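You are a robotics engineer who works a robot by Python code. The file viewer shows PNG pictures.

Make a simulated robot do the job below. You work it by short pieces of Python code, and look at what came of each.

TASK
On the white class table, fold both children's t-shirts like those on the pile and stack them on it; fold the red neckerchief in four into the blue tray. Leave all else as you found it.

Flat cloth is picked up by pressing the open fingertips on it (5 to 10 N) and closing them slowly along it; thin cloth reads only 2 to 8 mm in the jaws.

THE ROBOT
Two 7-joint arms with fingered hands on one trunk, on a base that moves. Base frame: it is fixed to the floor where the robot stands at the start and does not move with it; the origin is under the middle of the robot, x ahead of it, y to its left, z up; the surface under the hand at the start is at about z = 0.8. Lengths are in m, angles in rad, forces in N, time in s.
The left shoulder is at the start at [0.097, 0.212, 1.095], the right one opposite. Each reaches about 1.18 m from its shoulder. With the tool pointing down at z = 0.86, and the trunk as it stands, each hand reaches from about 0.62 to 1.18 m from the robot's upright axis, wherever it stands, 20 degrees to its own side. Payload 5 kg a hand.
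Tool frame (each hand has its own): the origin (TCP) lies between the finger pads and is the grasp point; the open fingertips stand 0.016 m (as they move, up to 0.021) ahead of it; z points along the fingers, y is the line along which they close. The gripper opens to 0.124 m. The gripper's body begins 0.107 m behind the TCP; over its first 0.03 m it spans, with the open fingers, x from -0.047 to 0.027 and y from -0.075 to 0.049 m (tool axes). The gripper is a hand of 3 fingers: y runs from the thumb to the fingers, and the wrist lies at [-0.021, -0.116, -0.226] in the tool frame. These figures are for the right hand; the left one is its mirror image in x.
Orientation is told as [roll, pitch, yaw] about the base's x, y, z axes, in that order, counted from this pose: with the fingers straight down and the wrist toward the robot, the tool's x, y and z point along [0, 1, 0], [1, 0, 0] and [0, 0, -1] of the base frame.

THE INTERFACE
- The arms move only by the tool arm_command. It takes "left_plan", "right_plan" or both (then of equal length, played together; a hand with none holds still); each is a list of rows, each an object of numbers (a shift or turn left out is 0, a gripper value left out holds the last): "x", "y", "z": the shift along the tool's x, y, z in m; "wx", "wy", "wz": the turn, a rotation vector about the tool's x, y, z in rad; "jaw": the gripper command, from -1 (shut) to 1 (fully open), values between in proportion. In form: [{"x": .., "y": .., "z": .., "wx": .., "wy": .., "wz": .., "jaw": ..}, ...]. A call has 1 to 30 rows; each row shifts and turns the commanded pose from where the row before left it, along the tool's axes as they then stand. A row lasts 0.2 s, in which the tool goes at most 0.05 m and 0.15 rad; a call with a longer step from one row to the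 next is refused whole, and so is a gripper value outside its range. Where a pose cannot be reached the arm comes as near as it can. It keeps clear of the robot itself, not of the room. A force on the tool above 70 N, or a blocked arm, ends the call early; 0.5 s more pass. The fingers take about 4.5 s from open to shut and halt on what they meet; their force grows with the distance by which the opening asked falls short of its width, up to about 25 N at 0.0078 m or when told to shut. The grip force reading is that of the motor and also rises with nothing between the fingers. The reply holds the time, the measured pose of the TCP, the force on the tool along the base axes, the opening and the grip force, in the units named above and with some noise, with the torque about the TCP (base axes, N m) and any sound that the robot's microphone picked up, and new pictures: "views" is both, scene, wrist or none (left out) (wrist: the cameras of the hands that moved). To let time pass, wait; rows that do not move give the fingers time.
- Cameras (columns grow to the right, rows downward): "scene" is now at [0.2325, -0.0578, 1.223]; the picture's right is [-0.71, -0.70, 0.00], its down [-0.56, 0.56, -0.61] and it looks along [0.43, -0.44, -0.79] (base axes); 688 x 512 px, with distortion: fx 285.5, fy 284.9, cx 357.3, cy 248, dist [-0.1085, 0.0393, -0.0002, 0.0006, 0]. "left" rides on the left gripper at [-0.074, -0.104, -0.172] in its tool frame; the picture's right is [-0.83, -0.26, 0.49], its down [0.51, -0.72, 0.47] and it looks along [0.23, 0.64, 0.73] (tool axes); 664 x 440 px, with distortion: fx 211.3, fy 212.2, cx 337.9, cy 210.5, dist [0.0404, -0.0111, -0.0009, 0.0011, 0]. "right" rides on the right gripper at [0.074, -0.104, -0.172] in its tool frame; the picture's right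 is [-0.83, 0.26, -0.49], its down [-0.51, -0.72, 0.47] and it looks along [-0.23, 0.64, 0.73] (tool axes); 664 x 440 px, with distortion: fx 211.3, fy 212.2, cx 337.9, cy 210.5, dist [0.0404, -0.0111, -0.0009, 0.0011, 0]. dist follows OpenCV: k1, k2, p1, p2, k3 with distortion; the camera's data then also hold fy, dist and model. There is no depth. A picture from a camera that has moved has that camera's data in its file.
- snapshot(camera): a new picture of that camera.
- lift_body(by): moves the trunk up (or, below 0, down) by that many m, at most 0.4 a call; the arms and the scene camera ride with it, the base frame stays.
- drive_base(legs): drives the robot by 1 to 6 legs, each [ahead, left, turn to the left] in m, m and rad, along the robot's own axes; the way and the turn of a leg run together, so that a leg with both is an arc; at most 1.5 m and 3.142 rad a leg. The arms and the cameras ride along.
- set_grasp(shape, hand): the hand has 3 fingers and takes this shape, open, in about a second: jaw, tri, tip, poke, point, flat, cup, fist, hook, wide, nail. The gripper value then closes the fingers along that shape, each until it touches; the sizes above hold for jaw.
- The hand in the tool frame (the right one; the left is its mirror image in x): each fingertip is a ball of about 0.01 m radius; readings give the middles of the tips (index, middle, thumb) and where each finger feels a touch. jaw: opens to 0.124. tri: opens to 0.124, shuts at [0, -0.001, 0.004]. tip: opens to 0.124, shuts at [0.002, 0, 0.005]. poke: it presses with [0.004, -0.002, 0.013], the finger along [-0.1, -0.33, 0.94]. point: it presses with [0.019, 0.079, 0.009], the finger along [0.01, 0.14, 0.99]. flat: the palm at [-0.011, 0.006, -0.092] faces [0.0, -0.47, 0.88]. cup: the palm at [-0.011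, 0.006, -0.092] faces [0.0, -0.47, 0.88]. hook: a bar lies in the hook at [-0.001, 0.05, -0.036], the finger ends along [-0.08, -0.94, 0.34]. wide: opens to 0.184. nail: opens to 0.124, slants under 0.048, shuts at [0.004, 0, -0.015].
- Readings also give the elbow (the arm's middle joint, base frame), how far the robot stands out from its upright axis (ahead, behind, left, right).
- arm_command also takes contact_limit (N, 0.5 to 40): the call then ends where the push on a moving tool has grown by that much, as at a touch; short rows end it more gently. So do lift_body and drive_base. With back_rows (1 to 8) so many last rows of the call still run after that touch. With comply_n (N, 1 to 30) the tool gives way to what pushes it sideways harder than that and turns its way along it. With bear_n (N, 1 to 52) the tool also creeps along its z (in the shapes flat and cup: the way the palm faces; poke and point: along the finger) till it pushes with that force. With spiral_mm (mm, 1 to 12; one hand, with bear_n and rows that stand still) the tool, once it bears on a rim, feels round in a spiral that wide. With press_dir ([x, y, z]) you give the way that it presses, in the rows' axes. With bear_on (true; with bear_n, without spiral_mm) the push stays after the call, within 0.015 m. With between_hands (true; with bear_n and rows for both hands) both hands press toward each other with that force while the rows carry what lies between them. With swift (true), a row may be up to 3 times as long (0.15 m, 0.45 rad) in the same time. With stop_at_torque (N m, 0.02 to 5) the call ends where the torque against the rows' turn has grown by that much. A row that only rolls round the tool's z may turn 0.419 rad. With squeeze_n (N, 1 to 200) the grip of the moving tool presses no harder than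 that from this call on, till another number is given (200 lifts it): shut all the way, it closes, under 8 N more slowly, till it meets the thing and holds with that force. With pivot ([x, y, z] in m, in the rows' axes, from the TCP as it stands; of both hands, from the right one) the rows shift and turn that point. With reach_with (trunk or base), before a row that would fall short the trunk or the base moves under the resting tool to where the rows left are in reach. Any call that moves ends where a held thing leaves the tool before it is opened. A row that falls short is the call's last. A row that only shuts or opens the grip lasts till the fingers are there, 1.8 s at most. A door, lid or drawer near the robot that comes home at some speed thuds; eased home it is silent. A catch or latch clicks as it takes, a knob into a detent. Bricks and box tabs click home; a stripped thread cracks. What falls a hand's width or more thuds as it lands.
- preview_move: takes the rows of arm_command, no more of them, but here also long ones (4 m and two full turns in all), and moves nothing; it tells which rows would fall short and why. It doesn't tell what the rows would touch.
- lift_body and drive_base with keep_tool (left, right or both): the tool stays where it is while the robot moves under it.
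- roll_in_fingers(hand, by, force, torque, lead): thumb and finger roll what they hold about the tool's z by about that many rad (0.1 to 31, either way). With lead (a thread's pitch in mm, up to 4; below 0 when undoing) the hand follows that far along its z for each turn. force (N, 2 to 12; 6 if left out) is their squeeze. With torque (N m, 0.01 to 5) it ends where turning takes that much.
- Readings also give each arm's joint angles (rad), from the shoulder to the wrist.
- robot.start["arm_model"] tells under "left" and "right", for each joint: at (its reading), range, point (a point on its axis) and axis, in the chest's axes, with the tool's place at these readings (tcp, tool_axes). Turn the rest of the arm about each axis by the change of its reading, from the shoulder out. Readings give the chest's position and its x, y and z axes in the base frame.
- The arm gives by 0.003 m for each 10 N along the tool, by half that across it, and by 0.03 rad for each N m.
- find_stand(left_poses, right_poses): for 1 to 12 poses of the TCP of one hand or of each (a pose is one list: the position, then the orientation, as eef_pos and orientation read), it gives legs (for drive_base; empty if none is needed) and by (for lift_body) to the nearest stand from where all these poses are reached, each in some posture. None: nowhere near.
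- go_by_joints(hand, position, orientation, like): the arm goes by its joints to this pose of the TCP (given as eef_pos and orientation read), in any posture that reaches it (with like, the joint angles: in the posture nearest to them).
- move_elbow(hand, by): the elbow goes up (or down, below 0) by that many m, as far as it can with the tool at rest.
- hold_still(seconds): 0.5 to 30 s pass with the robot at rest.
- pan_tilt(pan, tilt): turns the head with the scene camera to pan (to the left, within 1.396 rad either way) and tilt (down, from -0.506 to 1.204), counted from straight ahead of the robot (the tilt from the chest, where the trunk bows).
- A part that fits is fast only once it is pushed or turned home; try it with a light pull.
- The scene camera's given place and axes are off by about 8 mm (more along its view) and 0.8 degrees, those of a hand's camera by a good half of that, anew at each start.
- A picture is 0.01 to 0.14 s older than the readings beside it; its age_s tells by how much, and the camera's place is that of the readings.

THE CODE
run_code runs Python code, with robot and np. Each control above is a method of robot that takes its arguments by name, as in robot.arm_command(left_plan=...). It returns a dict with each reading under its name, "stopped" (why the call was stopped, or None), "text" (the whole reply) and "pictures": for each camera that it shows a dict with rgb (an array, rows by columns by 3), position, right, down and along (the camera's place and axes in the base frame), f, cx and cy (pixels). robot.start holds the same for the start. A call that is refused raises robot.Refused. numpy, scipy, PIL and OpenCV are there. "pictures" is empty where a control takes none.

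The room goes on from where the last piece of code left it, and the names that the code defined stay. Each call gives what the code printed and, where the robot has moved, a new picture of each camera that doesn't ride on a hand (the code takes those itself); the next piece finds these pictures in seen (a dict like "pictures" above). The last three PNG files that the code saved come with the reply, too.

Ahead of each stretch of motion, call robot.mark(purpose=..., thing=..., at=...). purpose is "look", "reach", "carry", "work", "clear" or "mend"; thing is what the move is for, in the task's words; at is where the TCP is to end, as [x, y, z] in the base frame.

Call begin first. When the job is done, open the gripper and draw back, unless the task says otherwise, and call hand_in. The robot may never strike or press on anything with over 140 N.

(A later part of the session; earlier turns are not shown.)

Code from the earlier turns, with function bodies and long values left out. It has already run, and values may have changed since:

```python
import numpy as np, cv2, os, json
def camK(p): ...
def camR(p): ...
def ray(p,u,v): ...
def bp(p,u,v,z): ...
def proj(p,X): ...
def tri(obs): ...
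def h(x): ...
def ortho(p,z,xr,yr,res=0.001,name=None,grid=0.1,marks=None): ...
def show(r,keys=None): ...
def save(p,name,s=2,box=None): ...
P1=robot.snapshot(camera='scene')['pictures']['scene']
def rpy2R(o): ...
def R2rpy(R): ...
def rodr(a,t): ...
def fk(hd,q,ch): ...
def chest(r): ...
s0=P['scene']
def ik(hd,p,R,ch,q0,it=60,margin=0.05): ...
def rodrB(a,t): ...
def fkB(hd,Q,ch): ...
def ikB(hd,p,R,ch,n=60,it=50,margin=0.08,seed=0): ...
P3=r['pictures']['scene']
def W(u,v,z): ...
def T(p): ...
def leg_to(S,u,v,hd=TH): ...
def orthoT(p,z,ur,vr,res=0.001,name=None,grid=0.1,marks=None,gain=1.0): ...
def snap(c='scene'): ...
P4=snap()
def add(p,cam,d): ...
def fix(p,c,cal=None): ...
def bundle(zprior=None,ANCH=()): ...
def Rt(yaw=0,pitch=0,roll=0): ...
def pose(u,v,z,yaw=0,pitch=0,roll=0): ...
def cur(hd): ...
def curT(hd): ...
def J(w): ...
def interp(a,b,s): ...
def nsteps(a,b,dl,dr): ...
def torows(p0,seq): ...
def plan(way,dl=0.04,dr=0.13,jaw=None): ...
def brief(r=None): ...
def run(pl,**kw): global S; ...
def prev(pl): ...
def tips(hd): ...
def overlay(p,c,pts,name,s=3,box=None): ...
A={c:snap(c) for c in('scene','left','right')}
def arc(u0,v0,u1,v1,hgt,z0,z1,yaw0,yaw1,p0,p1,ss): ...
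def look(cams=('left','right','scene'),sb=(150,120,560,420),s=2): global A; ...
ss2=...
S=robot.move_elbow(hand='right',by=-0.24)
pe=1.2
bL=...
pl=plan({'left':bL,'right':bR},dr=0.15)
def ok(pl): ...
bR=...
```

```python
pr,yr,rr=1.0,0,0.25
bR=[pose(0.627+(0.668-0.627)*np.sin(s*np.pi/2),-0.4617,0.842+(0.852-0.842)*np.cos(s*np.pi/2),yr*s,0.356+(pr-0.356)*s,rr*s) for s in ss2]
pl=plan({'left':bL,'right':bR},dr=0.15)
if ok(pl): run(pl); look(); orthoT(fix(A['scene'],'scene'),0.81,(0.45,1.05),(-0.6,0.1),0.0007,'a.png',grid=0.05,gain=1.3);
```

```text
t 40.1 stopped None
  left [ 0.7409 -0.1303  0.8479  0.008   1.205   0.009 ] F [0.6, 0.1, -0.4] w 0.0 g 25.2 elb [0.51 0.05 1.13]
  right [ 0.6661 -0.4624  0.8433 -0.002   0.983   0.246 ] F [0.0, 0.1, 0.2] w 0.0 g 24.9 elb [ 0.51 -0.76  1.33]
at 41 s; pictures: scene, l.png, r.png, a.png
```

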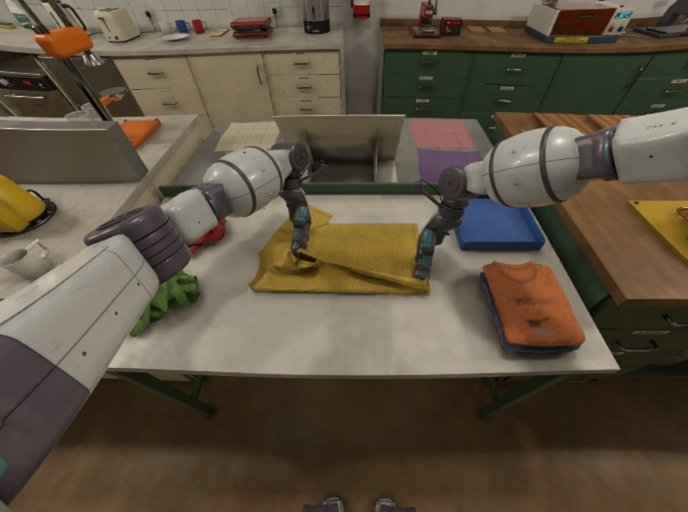

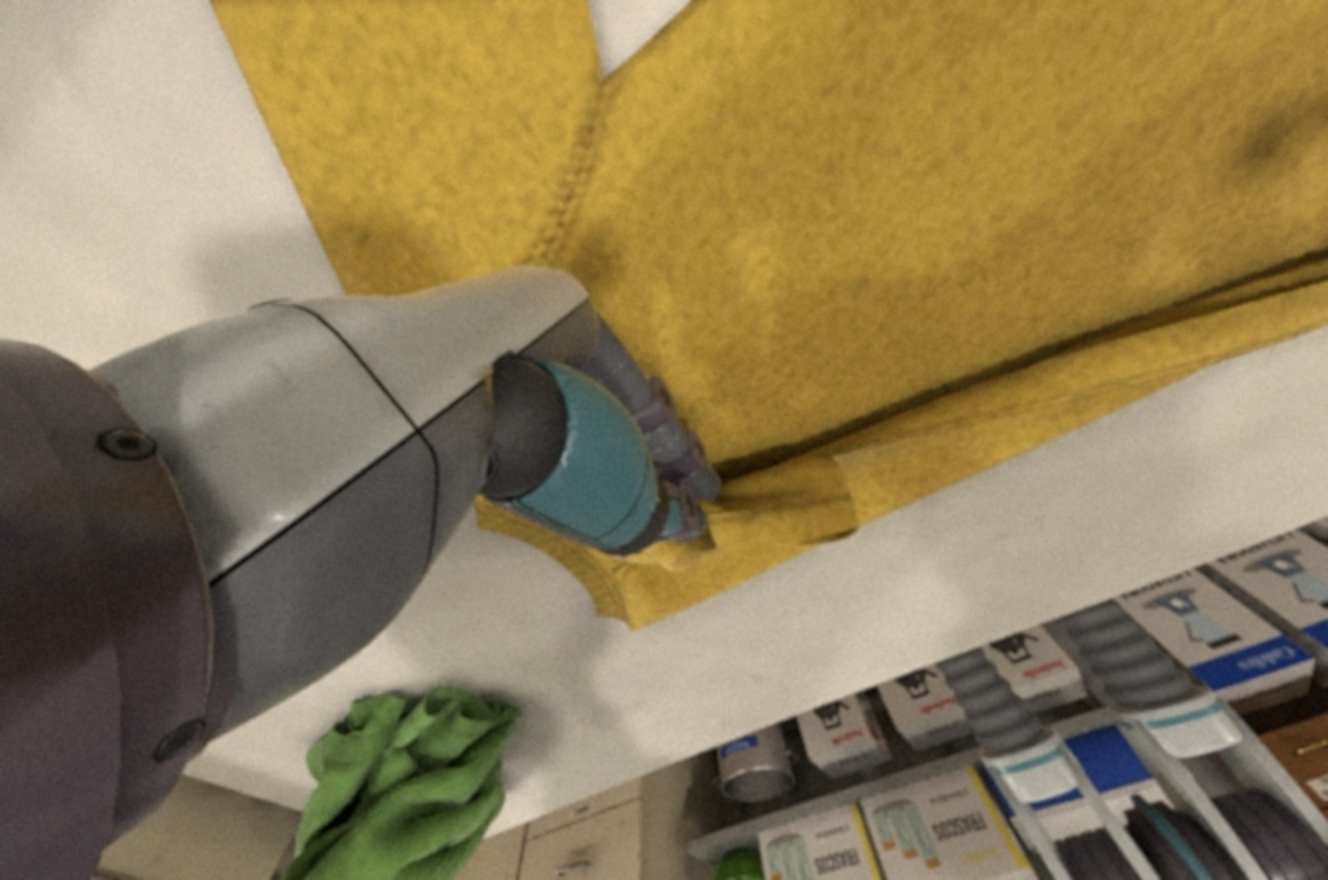

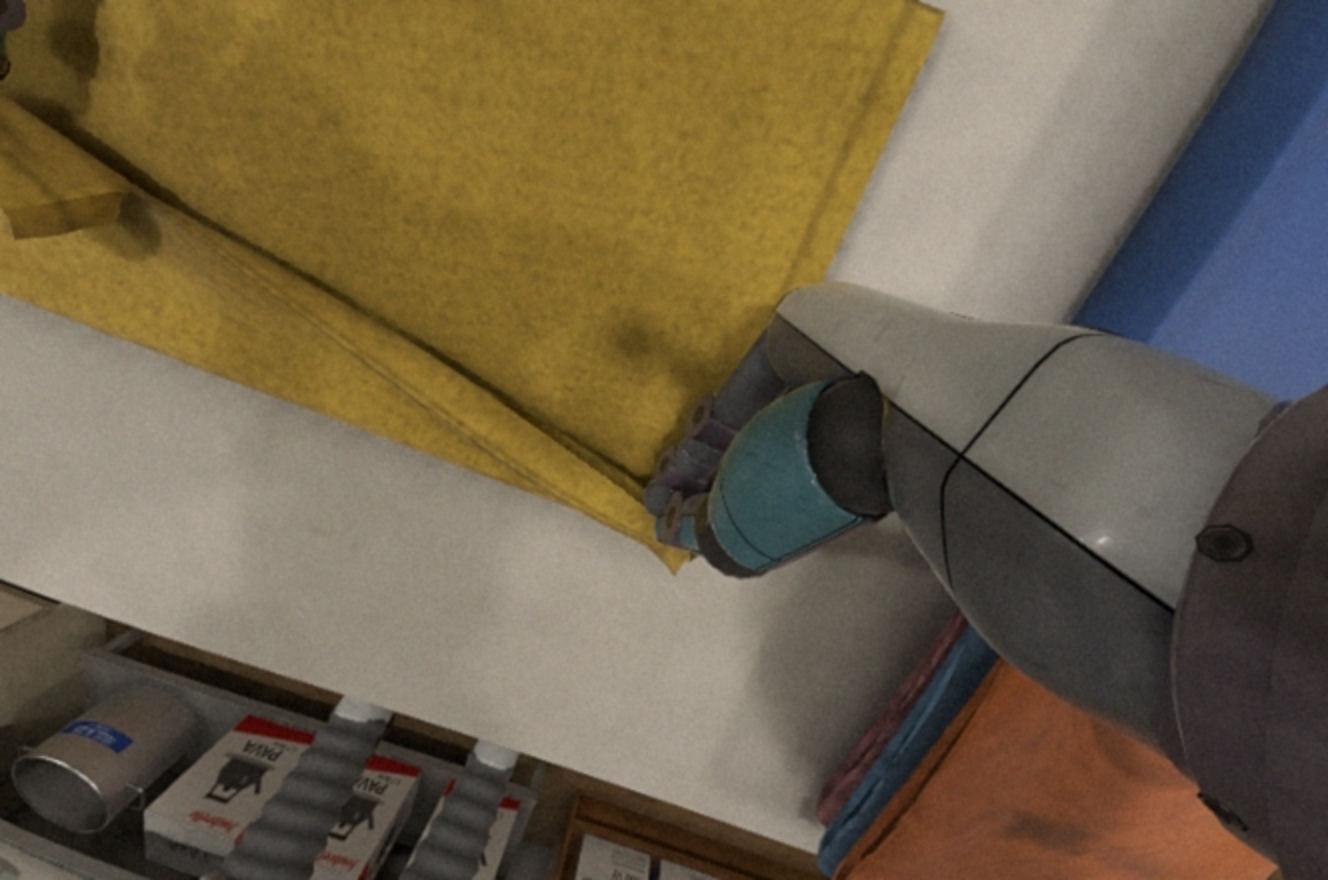

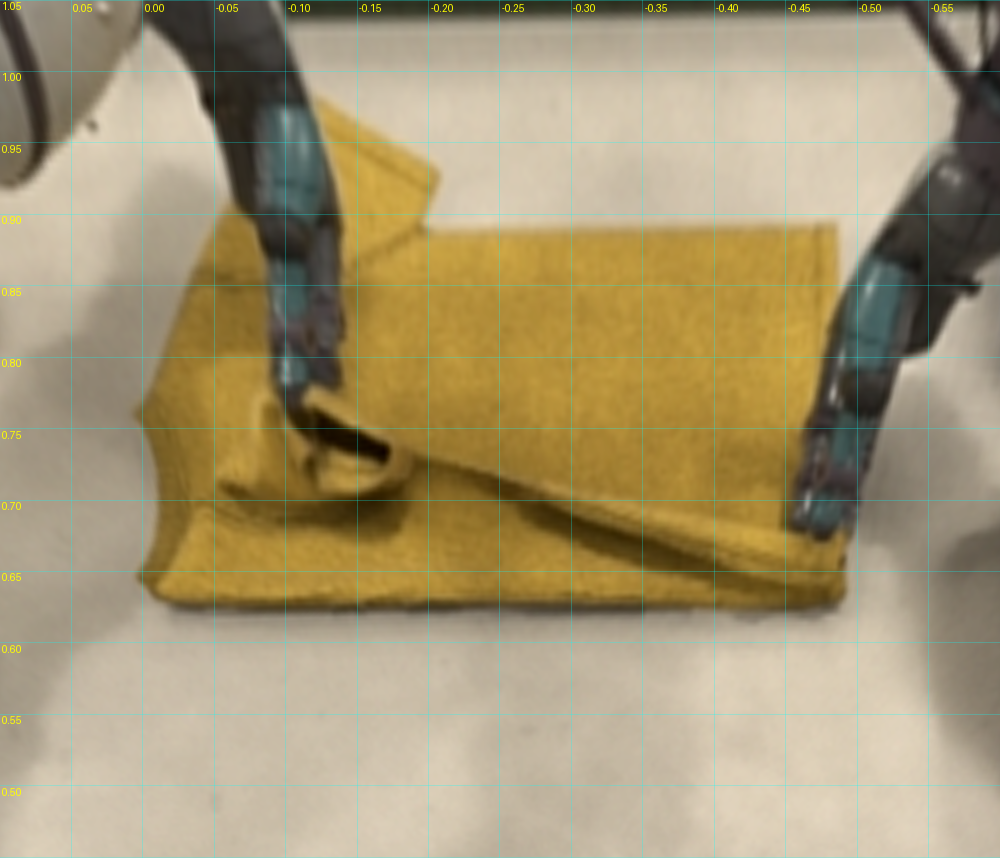

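```python
S=robot.snapshot(camera='scene'); brief()
f4=fix(P4,'scene'); f3=fix(P3,'scene'); f0=fix(s0,'scene'); f1=fix(P1,'scene')
print('neck pts',[ (T(x[0]).round(3),x[1]) for x in (tri([(f4,h(989),h(521)),(f0,450+645/6,50+428/6)]),tri([(f4,h(1062),h(521)),(f0,450+815/6,50+390/6)]))])
orthoT(f4,0.855,(0.4,0.8),(-0.95,-0.55),0.0005,'o.png',grid=0.05,gain=1.3);
import datetime; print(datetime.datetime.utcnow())
```

```text
Traceback (most recent call last):
  File "code23", line 2, in <module>
    S=robot.snapshot(camera='scene'); brief()
                                      ~~~~~^^
  File "code11", line 35, in brief
    r=r or S; print('t',r['time'],'stopped',r['stopped'])
                        ~^^^^^^^^
KeyError: 'time'
at 41 s; pictures: none, as the robot has not moved
```

```python
print(list(S.keys())); print(S.get('text'))
f4=fix(P4,'scene'); f3=fix(P3,'scene'); f0=fix(s0,'scene'); f1=fix(P1,'scene')
print('neck pts',[ (T(x[0]).round(3),x[1]) for x in (tri([(f4,h(989),h(521)),(f0,450+645/6,50+428/6)]),tri([(f4,h(1062),h(521)),(f0,450+815/6,50+390/6)]))])
orthoT(f4,0.855,(0.4,0.8),(-0.95,-0.55),0.0005,'o.png',grid=0.05,gain=1.3);
```

```text
['stopped', 'text', 'taken', 'pictures']
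taken
neck pts [(array([ 0.703, -0.675,  0.855]), [0.0018, 0.0018]), (array([ 0.706, -0.782,  0.854]), [0.001, 0.001])]
at 41 s; pictures: o.png
```

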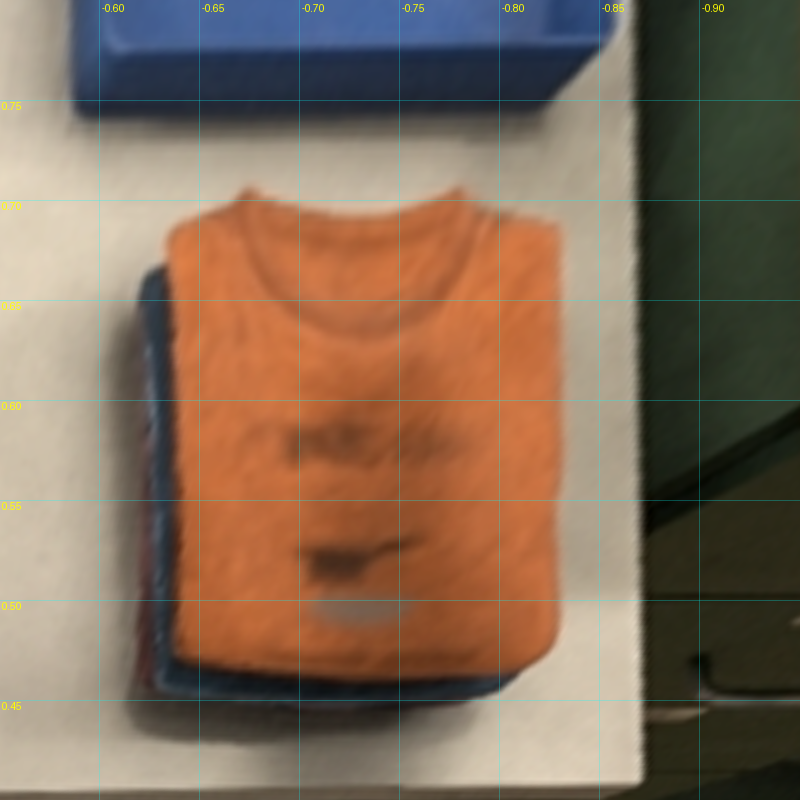

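```python
S=robot.hold_still(seconds=0.5); brief()
run(plan({'left':[pose(0.728,-0.13,0.842,0,1.2)],'right':[pose(0.658,-0.462,0.838,0,1.0,0.25)]},dl=0.008))
robot.mark(purpose='clear',thing='yellow t-shirt, near flap',at=list(W(0.82,-0.13,0.89)))
S=robot.arm_command(left_plan=[{'jaw':J(0.03)}],right_plan=[{'jaw':J(0.03)}]); brief()
pl=plan({'left':[pose(0.80,-0.13,0.852,0,1.1),pose(0.85,-0.125,0.90,0,0.6)],'right':[pose(0.72,-0.462,0.845,0,0.8,0.2),pose(0.76,-0.462,0.90,0,0.4,0.1)]},dl=0.02,jaw={'left':[None,J(0.04)],'right':[None,J(0.04)]})
if ok(pl): run(pl)
look(); orthoT(fix(A['scene'],'scene'),0.81,(0.45,1.05),(-0.6,0.1),0.0007,'a.png',grid=0.05,gain=1.3);
```

```text
t 41.3 stopped None
  left [ 0.7415 -0.1307  0.8471  0.008   1.203   0.007 ] F [0.6, -0.1, -0.3] w 0.0 g 24.4 elb [0.51 0.05 1.13]
  right [ 0.6662 -0.4627  0.8424 -0.002   0.983   0.246 ] F [0.0, 0.9, 0.0] w 0.0 g 25.0 elb [ 0.51 -0.76  1.33]
t 42.9 stopped None
  left [ 0.7279 -0.13    0.8434  0.008   1.203   0.007 ] F [0.7, -0.1, 0.0] w 0.0 g 25.2 elb [0.5  0.06 1.12]
  right [ 0.6579 -0.4615  0.8396 -0.002   0.995   0.246 ] F [0.1, 0.2, 0.2] w 0.0 g 24.8 elb [ 0.51 -0.76  1.33]
t 44.5 stopped None
  left [ 0.7253 -0.13    0.8481  0.016   1.18    0.014 ] F [-2.3, 1.6, 15.2] w 0.0304 g 0.0 elb [0.5  0.07 1.12]
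  right [ 0.6566 -0.4615  0.8444 -0.017   0.979   0.23  ] F [-3.6, 1.5, 16.9] w 0.03 g 0.0 elb [ 0.51 -0.76  1.33]
right hand would fall short: row 2, 4 (row 2: joint 1, 2 at its end (1 is at the shoulder); short by 0.017 m and 0.035 rad; another posture of the arm reaches the last pose; with reach_with the robot looks for a place from which the rows are in reach)
left fingertips at the last pose, as now bent (base frame): [[0.736, -0.483, 0.874], [0.746, -0.462, 0.875], [0.703, -0.458, 0.904]]
right fingertips at the last pose, as now bent (base frame): [[0.524, -0.738, 0.879], [0.511, -0.758, 0.878], [0.478, -0.727, 0.9]]
at 45 s; pictures: scene, l.png, r.png, a.png
```

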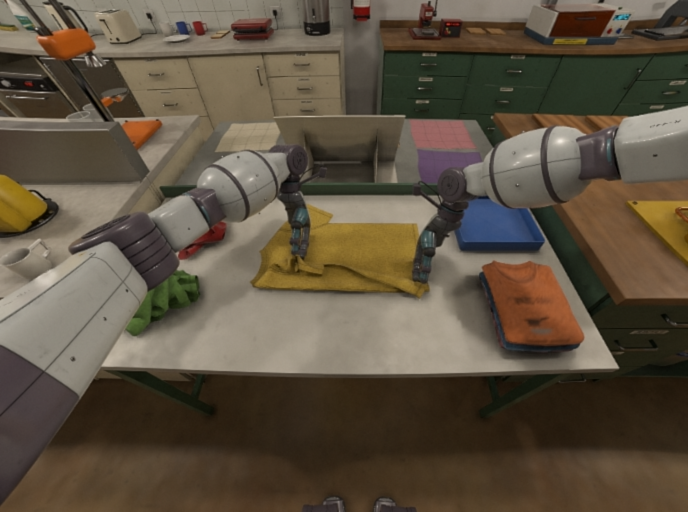

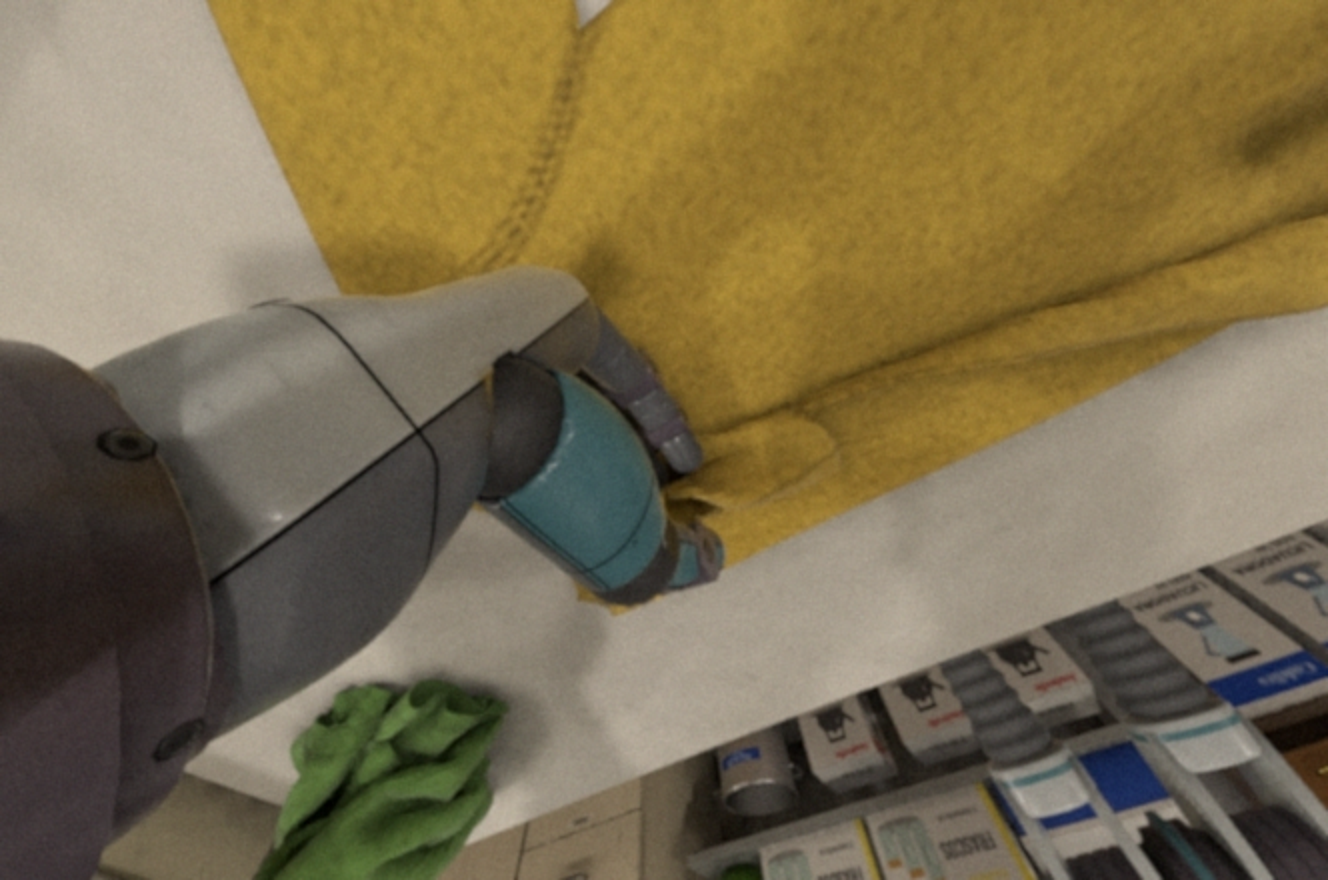

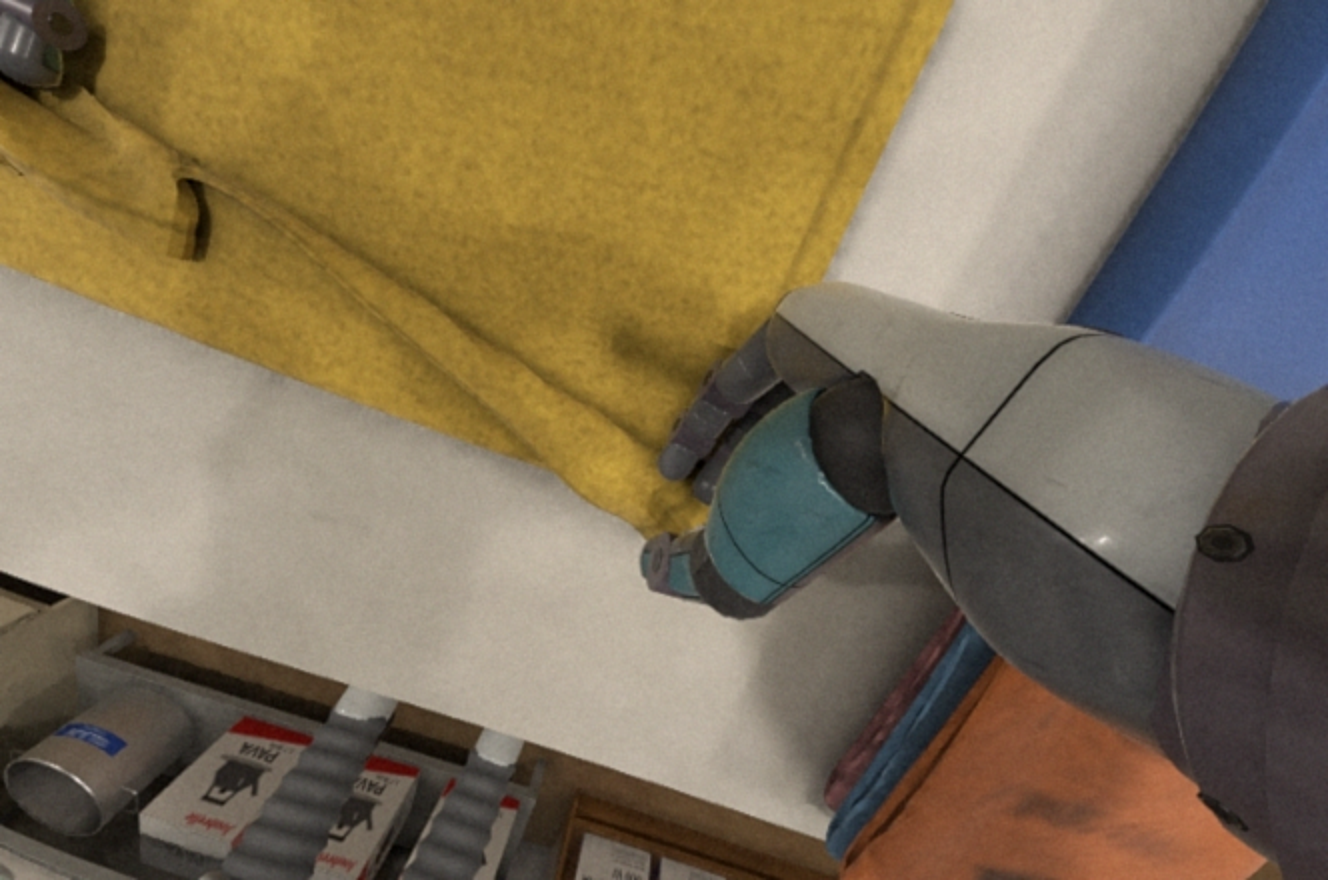

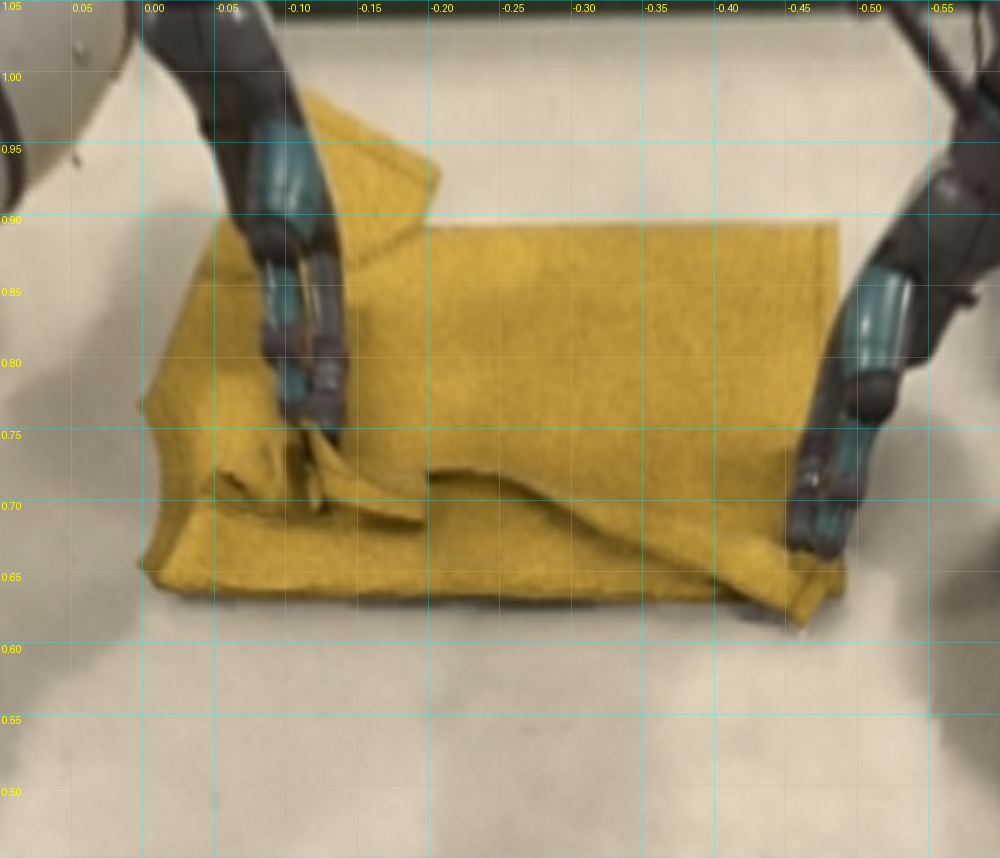

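```python
brief()
pl=plan({'left':[pose(0.735,-0.13,0.865,0,1.1),pose(0.80,-0.12,0.94,0,0.3)],'right':[pose(0.662,-0.462,0.86,0,0.85,0.22),pose(0.68,-0.47,0.94,0,0.1,0.0)]},dl=0.025)
if ok(pl): run(pl)
look(); orthoT(fix(A['scene'],'scene'),0.81,(0.45,1.05),(-0.6,0.1),0.0007,'a.png',grid=0.05,gain=1.3);
show(S,['joint ang'])
```

```text
t 44.5 stopped None
  left [ 0.7253 -0.13    0.8481  0.016   1.18    0.014 ] F [-2.3, 1.6, 15.2] w 0.0304 g 0.0 elb [0.5  0.07 1.12]
  right [ 0.6566 -0.4615  0.8444 -0.017   0.979   0.23  ] F [-3.6, 1.5, 16.9] w 0.03 g 0.0 elb [ 0.51 -0.76  1.33]
t 47.1 stopped None
  left [ 0.8039 -0.1193  0.9339 -0.005   0.325  -0.004 ] F [0.7, 0.3, -0.5] w 0.0304 g 0.0 elb [0.43 0.2  1.16]
  right [ 0.6839 -0.4698  0.9338  0.003   0.119   0.005 ] F [0.2, 0.2, 0.2] w 0.0312 g 0.0 elb [ 0.45 -0.81  1.44]
left_joint angles [1.422, 0.726, -1.159, 1.621, 0.995, -1.436, 0.803]
right_joint angles [-0.841, 2.429, 0.71, 2.094, 0.876, -0.857, 1.695]
at 47 s; pictures: scene, l.png, r.png, a.png
```

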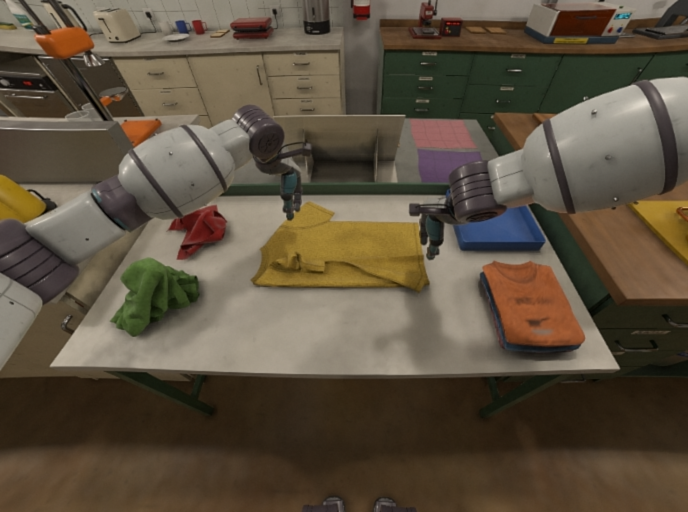

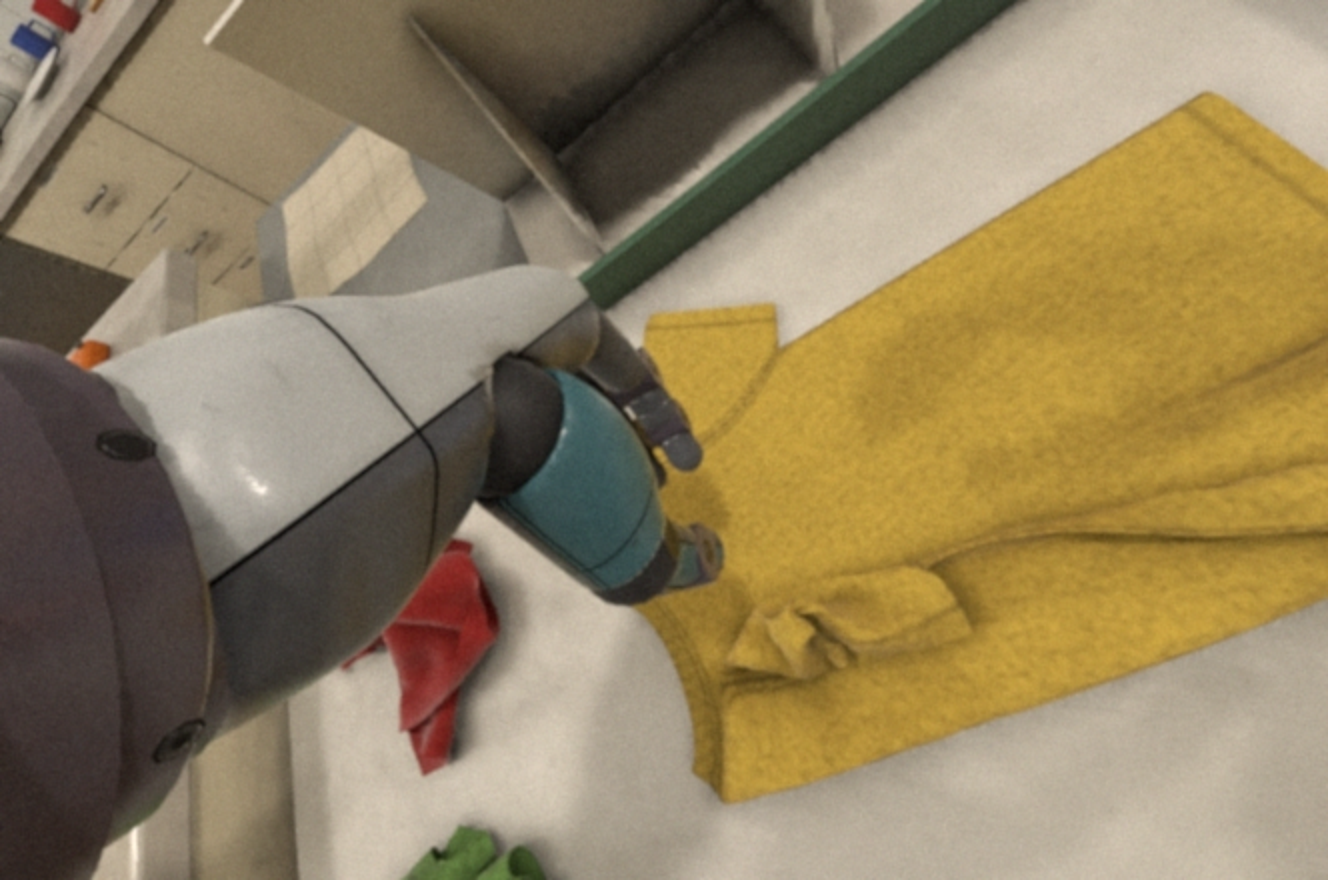

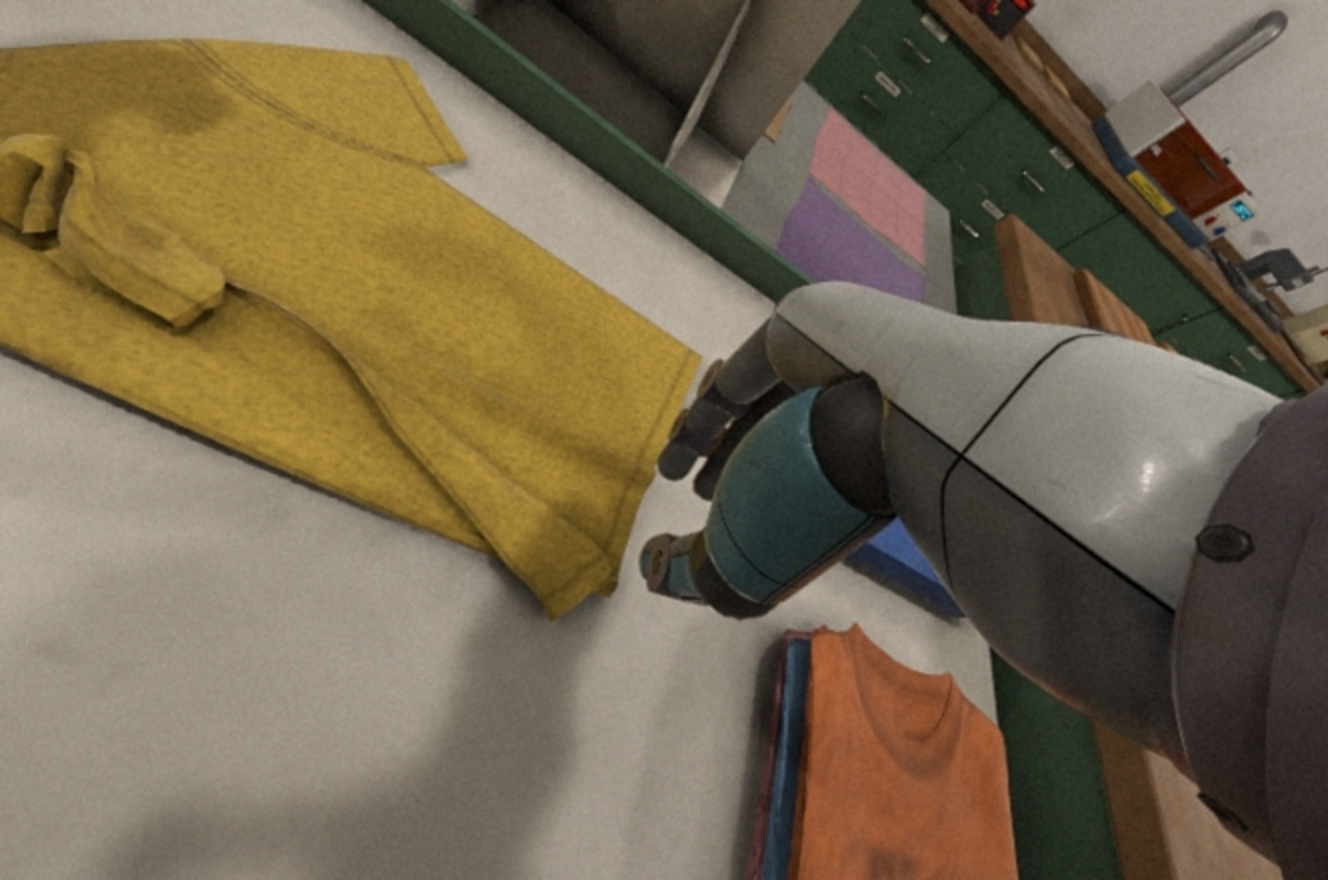

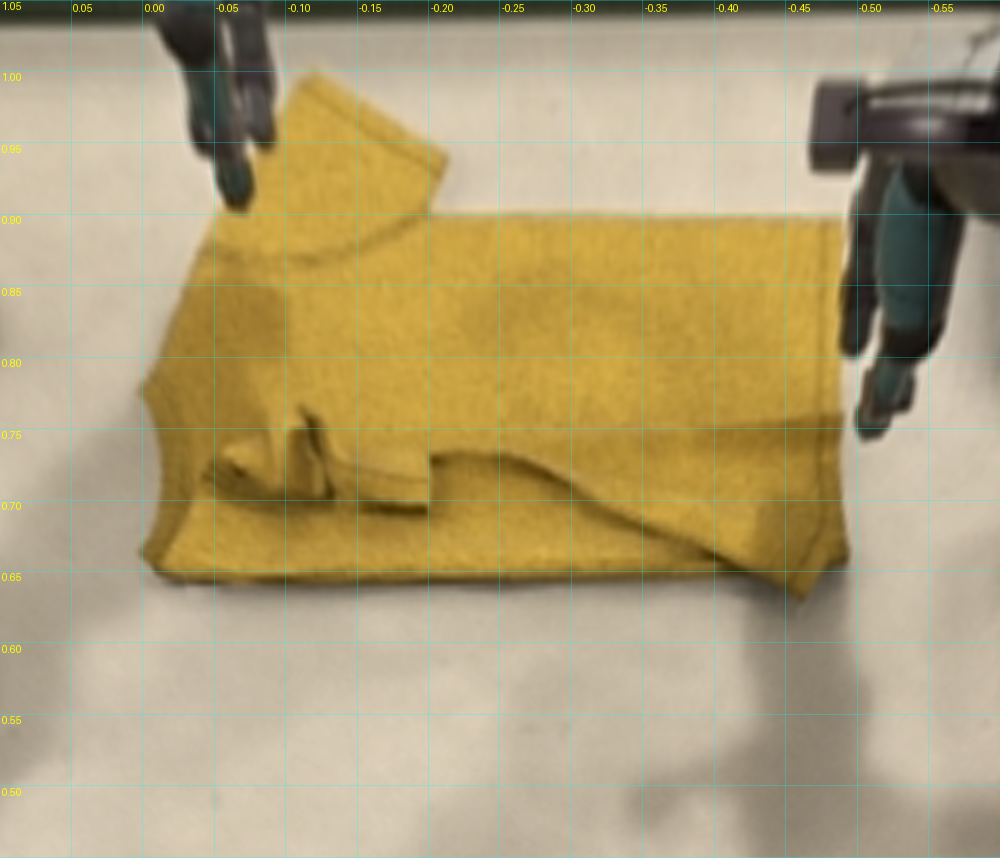

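```python
save(A['left'],'l.png',7,(340,250,510,370)); 
orthoT(fix(A['right'],'right'),0.81,(0.58,0.8),(-0.55,0.0),0.0004,'r.png',grid=0.05,gain=1.3);
orthoT(fix(A['left'],'left'),0.815,(0.6,0.85),(-0.3,0.05),0.0003,'o.png',grid=0.05,gain=1.1);
ch=chest(S); tp=pose(0.63,-0.462,0.92)
Q,pts=ikB('right',tp[0],tp[1],ch,n=150)
for q,p in sorted(zip(Q.tolist(),pts[:,3].tolist()),key=lambda x:x[1][2]):
    if q[1]<1.57 and abs(q[6])<2.2: print(np.round(q,2),T(p).round(2))
```

```text
[ 0.45 -0.06 -0.06  2.27 -0.08 -1.74  0.01] [ 0.19 -0.49  0.85]
[ 0.45 -0.06 -0.06  2.27 -0.08 -1.74  0.01] [ 0.19 -0.49  0.85]
[ 0.45 -0.07 -0.05  2.27 -0.09 -1.74  0.  ] [ 0.19 -0.49  0.85]
[ 0.47  0.12 -0.16  2.27  0.03 -1.75  0.21] [ 0.19 -0.57  0.85]
[ 0.48  0.17 -0.19  2.27  0.05 -1.75  0.26] [ 0.2  -0.59  0.86]
[ 0.49  0.25 -0.24  2.27  0.1  -1.74  0.35] [ 0.21 -0.63  0.86]
[ 0.45 -0.29  0.07  2.27 -0.21 -1.71 -0.23] [ 0.18 -0.39  0.87]
[ 0.45 -0.3   0.08  2.27 -0.22 -1.7  -0.25] [ 0.18 -0.38  0.87]
[ 0.45 -0.31  0.08  2.27 -0.23 -1.7  -0.26] [ 0.18 -0.38  0.87]
[ 0.45 -0.32  0.09  2.27 -0.23 -1.7  -0.27] [ 0.18 -0.37  0.87]
[ 0.45 -0.32  0.09  2.27 -0.23 -1.7  -0.27] [ 0.18 -0.37  0.87]
[ 0.45 -0.32  0.09  2.27 -0.23 -1.7  -0.27] [ 0.18 -0.37  0.87]
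[ 0.52  0.32 -0.29  2.27  0.15 -1.73  0.43] [ 0.21 -0.66  0.88]
[ 0.56  0.44 -0.38  2.27  0.22 -1.7   0.56] [ 0.23 -0.71  0.9 ]
[ 0.62  0.56 -0.48  2.27  0.29 -1.67  0.7 ] [ 0.24 -0.76  0.93]
[ 0.64  0.59 -0.5   2.27  0.3  -1.66  0.73] [ 0.25 -0.77  0.94]
[ 0.68  0.64 -0.56  2.27  0.33 -1.64  0.8 ] [ 0.26 -0.79  0.96]
[ 0.71  0.68 -0.61  2.27  0.36 -1.62  0.84] [ 0.27 -0.81  0.97]
[ 0.74  0.71 -0.64  2.27  0.37 -1.61  0.88] [ 0.27 -0.82  0.98]
[ 0.75  0.72 -0.67  2.27  0.38 -1.6   0.9 ] [ 0.27 -0.82  0.99]
[ 0.8   0.77 -0.73  2.27 -2.74  1.58 -2.19] [ 0.28 -0.83  1.01]
[ 0.87  0.81 -0.81  2.27  0.43 -1.55  1.02] [ 0.29 -0.85  1.03]
[ 0.89  0.83 -0.84  2.27  0.44 -1.54  1.04] [ 0.3  -0.85  1.04]
[ 0.97  0.87 -0.94  2.27 -2.68  1.51 -2.04] [ 0.31 -0.87  1.07]
[ 0.98  0.87 -0.95  2.27  0.46 -1.5   1.11] [ 0.31 -0.87  1.07]
[ 1.01  0.89 -0.99  2.27 -2.67  1.49 -2.01] [ 0.31 -0.87  1.08]
[ 1.06  0.91 -1.04  2.27 -2.66  1.48 -1.98] [ 0.32 -0.88  1.09]
[ 1.13  0.93 -1.14  2.27  0.5  -1.45  1.22] [ 0.33 -0.88  1.11]
[ 1.17  0.94 -1.17  2.27  0.51 -1.44  1.24] [ 0.33 -0.89  1.12]
[ 1.41  0.98 -1.45  2.27  0.54 -1.36  1.37] [ 0.36 -0.9   1.18]
[ 1.43  0.98 -1.48  2.27 -2.6   1.35 -1.76] [ 0.36 -0.9   1.19]
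[ 1.49  0.98 -1.55  2.27 -2.59  1.33 -1.73] [ 0.37 -0.9   1.2 ]
[ 1.51  0.98 -1.57  2.27  0.55 -1.33  1.43] [ 0.37 -0.9   1.21]
[ 1.53  0.98 -1.59  2.27  0.56 -1.32  1.43] [ 0.37 -0.9   1.21]
[ 1.61  0.98 -1.68  2.27 -2.58  1.3  -1.66] [ 0.38 -0.9   1.23]
[ 1.71  0.97 -1.8   2.27  0.57 -1.26  1.53] [ 0.39 -0.89  1.25]
[ 1.85  0.94 -1.96  2.27 -2.56  1.22 -1.53] [ 0.4  -0.89  1.29]
[ 2.01  0.89 -2.15  2.27 -2.56  1.15 -1.42] [ 0.42 -0.87  1.33]
[ 2.04  0.88 -2.18  2.27  0.58 -1.14  1.74] [ 0.42 -0.87  1.34]
[ 2.05  0.87 -2.2   2.27  0.58 -1.13  1.75] [ 0.42 -0.87  1.35]
[ 2.07  0.86 -2.22  2.27  0.58 -1.12  1.77] [ 0.43 -0.86  1.35]
[ 2.09  0.85 -2.25  2.27  0.58 -1.11  1.78] [ 0.43 -0.86  1.36]
[ 2.11  0.84 -2.27  2.27  0.58 -1.1   1.8 ] [ 0.43 -0.86  1.37]
[ 2.12  0.84 -2.28  2.27  0.58 -1.1   1.8 ] [ 0.43 -0.86  1.37]
[ 2.14  0.82 -2.31  2.27 -2.56  1.09 -1.31] [ 0.44 -0.85  1.38]
[ 2.16  0.81 -2.33  2.27  0.58 -1.08  1.84] [ 0.44 -0.85  1.38]
[ 2.16  0.81 -2.33  2.27  0.58 -1.08  1.84] [ 0.44 -0.85  1.38]
[ 2.16  0.81 -2.34  2.27 -2.56  1.07 -1.3 ] [ 0.44 -0.85  1.38]
[ 2.19  0.79 -2.36  2.27 -2.56  1.06 -1.27] [ 0.44 -0.84  1.39]
[ 2.2   0.78 -2.38  2.27 -2.56  1.05 -1.26] [ 0.44 -0.84  1.4 ]
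[ 2.21  0.77 -2.4   2.27  0.58 -1.05  1.9 ] [ 0.44 -0.84  1.4 ]
[ 2.23  0.76 -2.42  2.27 -2.57  1.03 -1.22] [ 0.45 -0.83  1.41]
[ 2.27  0.73 -2.47  2.27  0.57 -1.01  1.96] [ 0.45 -0.82  1.42]
[ 2.27  0.72 -2.47  2.27  0.57 -1.01  1.97] [ 0.45 -0.82  1.43]
[ 2.28  0.72 -2.49  2.27 -2.58  1.   -1.16] [ 0.45 -0.82  1.43]
[ 2.28  0.72 -2.49  2.27 -2.58  1.   -1.16] [ 0.45 -0.82  1.43]
at 47 s; pictures: l.png, r.png, o.png
```

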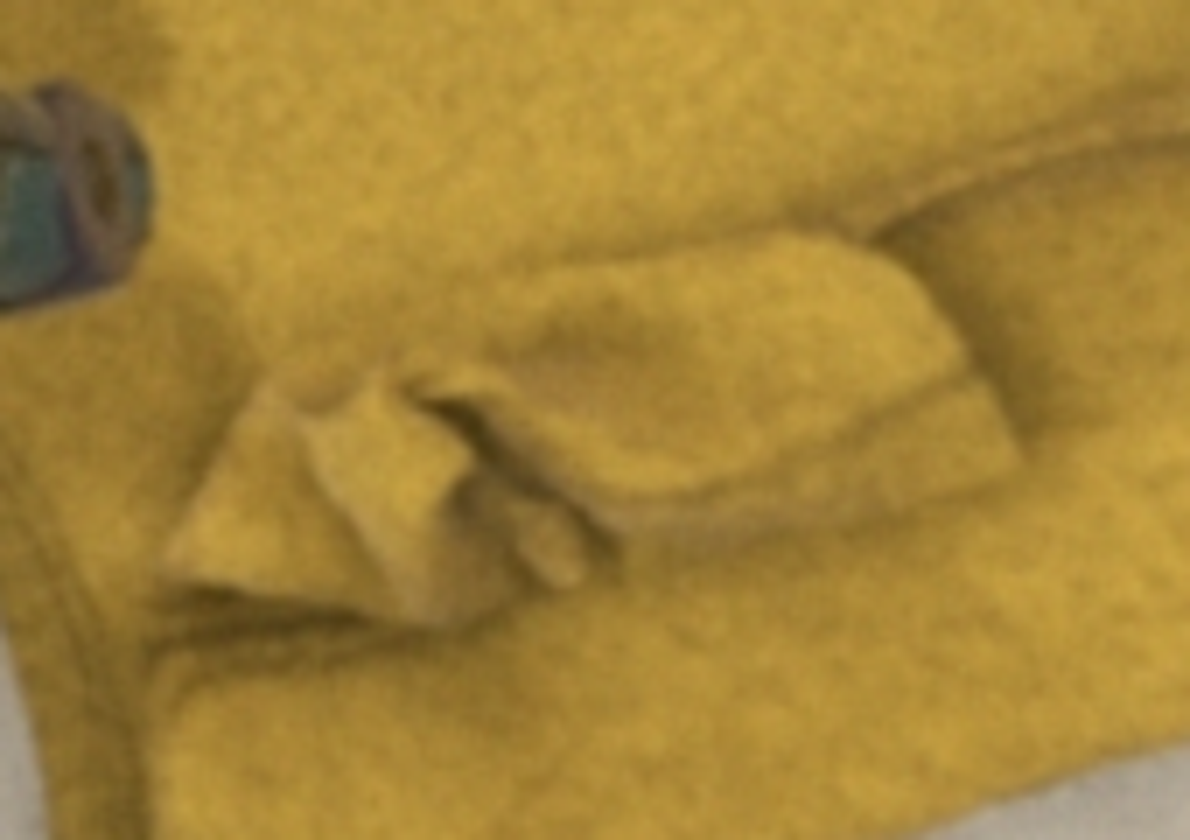

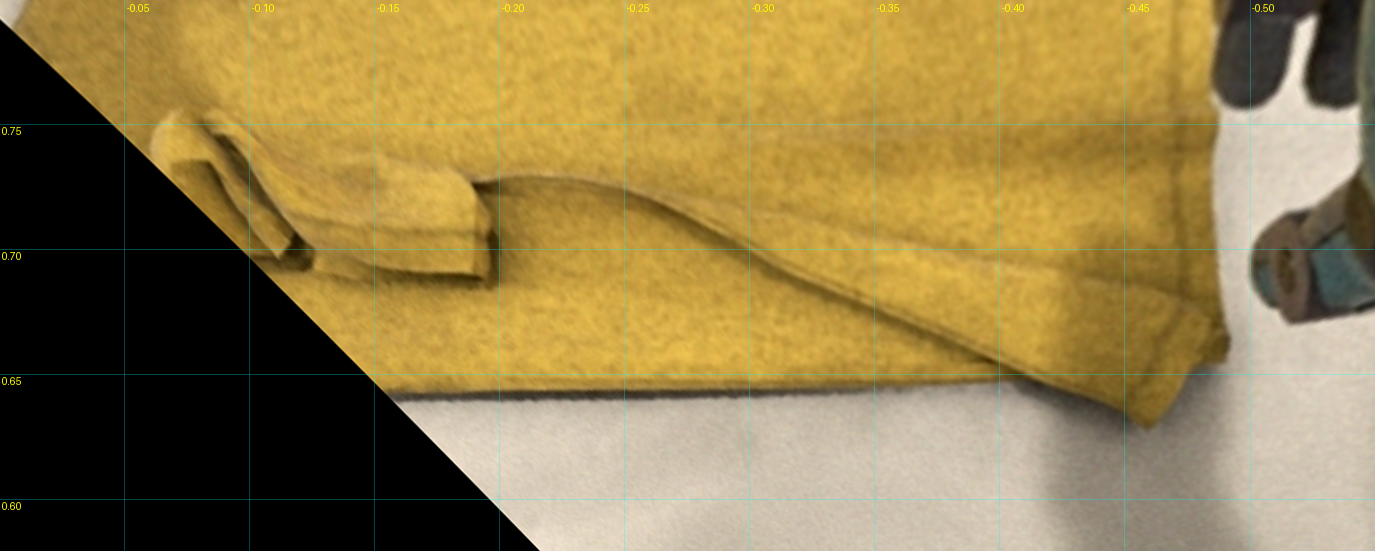

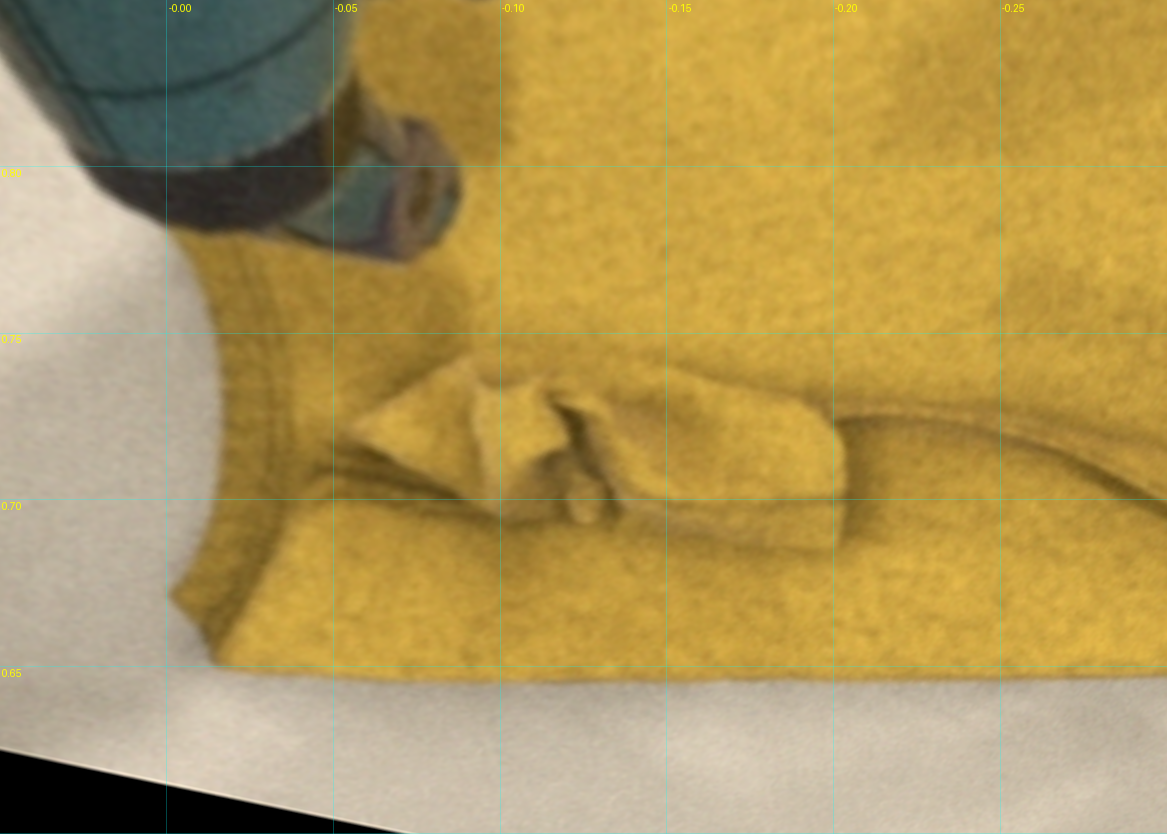

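```python
qa=np.array(S['right_joint angles']); qb=np.array([1.41,0.98,-1.45,2.27,0.54,-1.36,1.37])
for s in np.linspace(0,1,9):
    p,R,pts,ax=fk('right',qa+(qb-qa)*s,ch); print(round(s,2),T(p).round(2),'elbow',T(pts[3]).round(2),'wrist',T(pts[5]).round(2))
```

```text
0.0 [ 0.68 -0.47  0.93] elbow [ 0.45 -0.81  1.44] wrist [ 0.6  -0.49  1.17]
0.12 [ 0.7  -0.66  0.99] elbow [ 0.36 -0.88  1.49] wrist [ 0.59 -0.62  1.22]
0.25 [ 0.66 -0.79  1.02] elbow [ 0.26 -0.94  1.49] wrist [ 0.55 -0.72  1.24]
0.38 [ 0.61 -0.86  1.  ] elbow [ 0.18 -0.98  1.44] wrist [ 0.51 -0.78  1.22]
0.5 [ 0.58 -0.86  0.96] elbow [ 0.13 -1.    1.37] wrist [ 0.48 -0.79  1.18]
0.62 [ 0.57 -0.79  0.91] elbow [ 0.13 -1.    1.28] wrist [ 0.48 -0.75  1.14]
0.75 [ 0.59 -0.69  0.89] elbow [ 0.18 -0.98  1.21] wrist [ 0.49 -0.68  1.12]
0.88 [ 0.62 -0.57  0.9 ] elbow [ 0.26 -0.95  1.17] wrist [ 0.51 -0.58  1.13]
1.0 [ 0.63 -0.46  0.92] elbow [ 0.36 -0.9   1.18] wrist [ 0.51 -0.48  1.15]
at 47 s; pictures: none, as the robot has not moved
```

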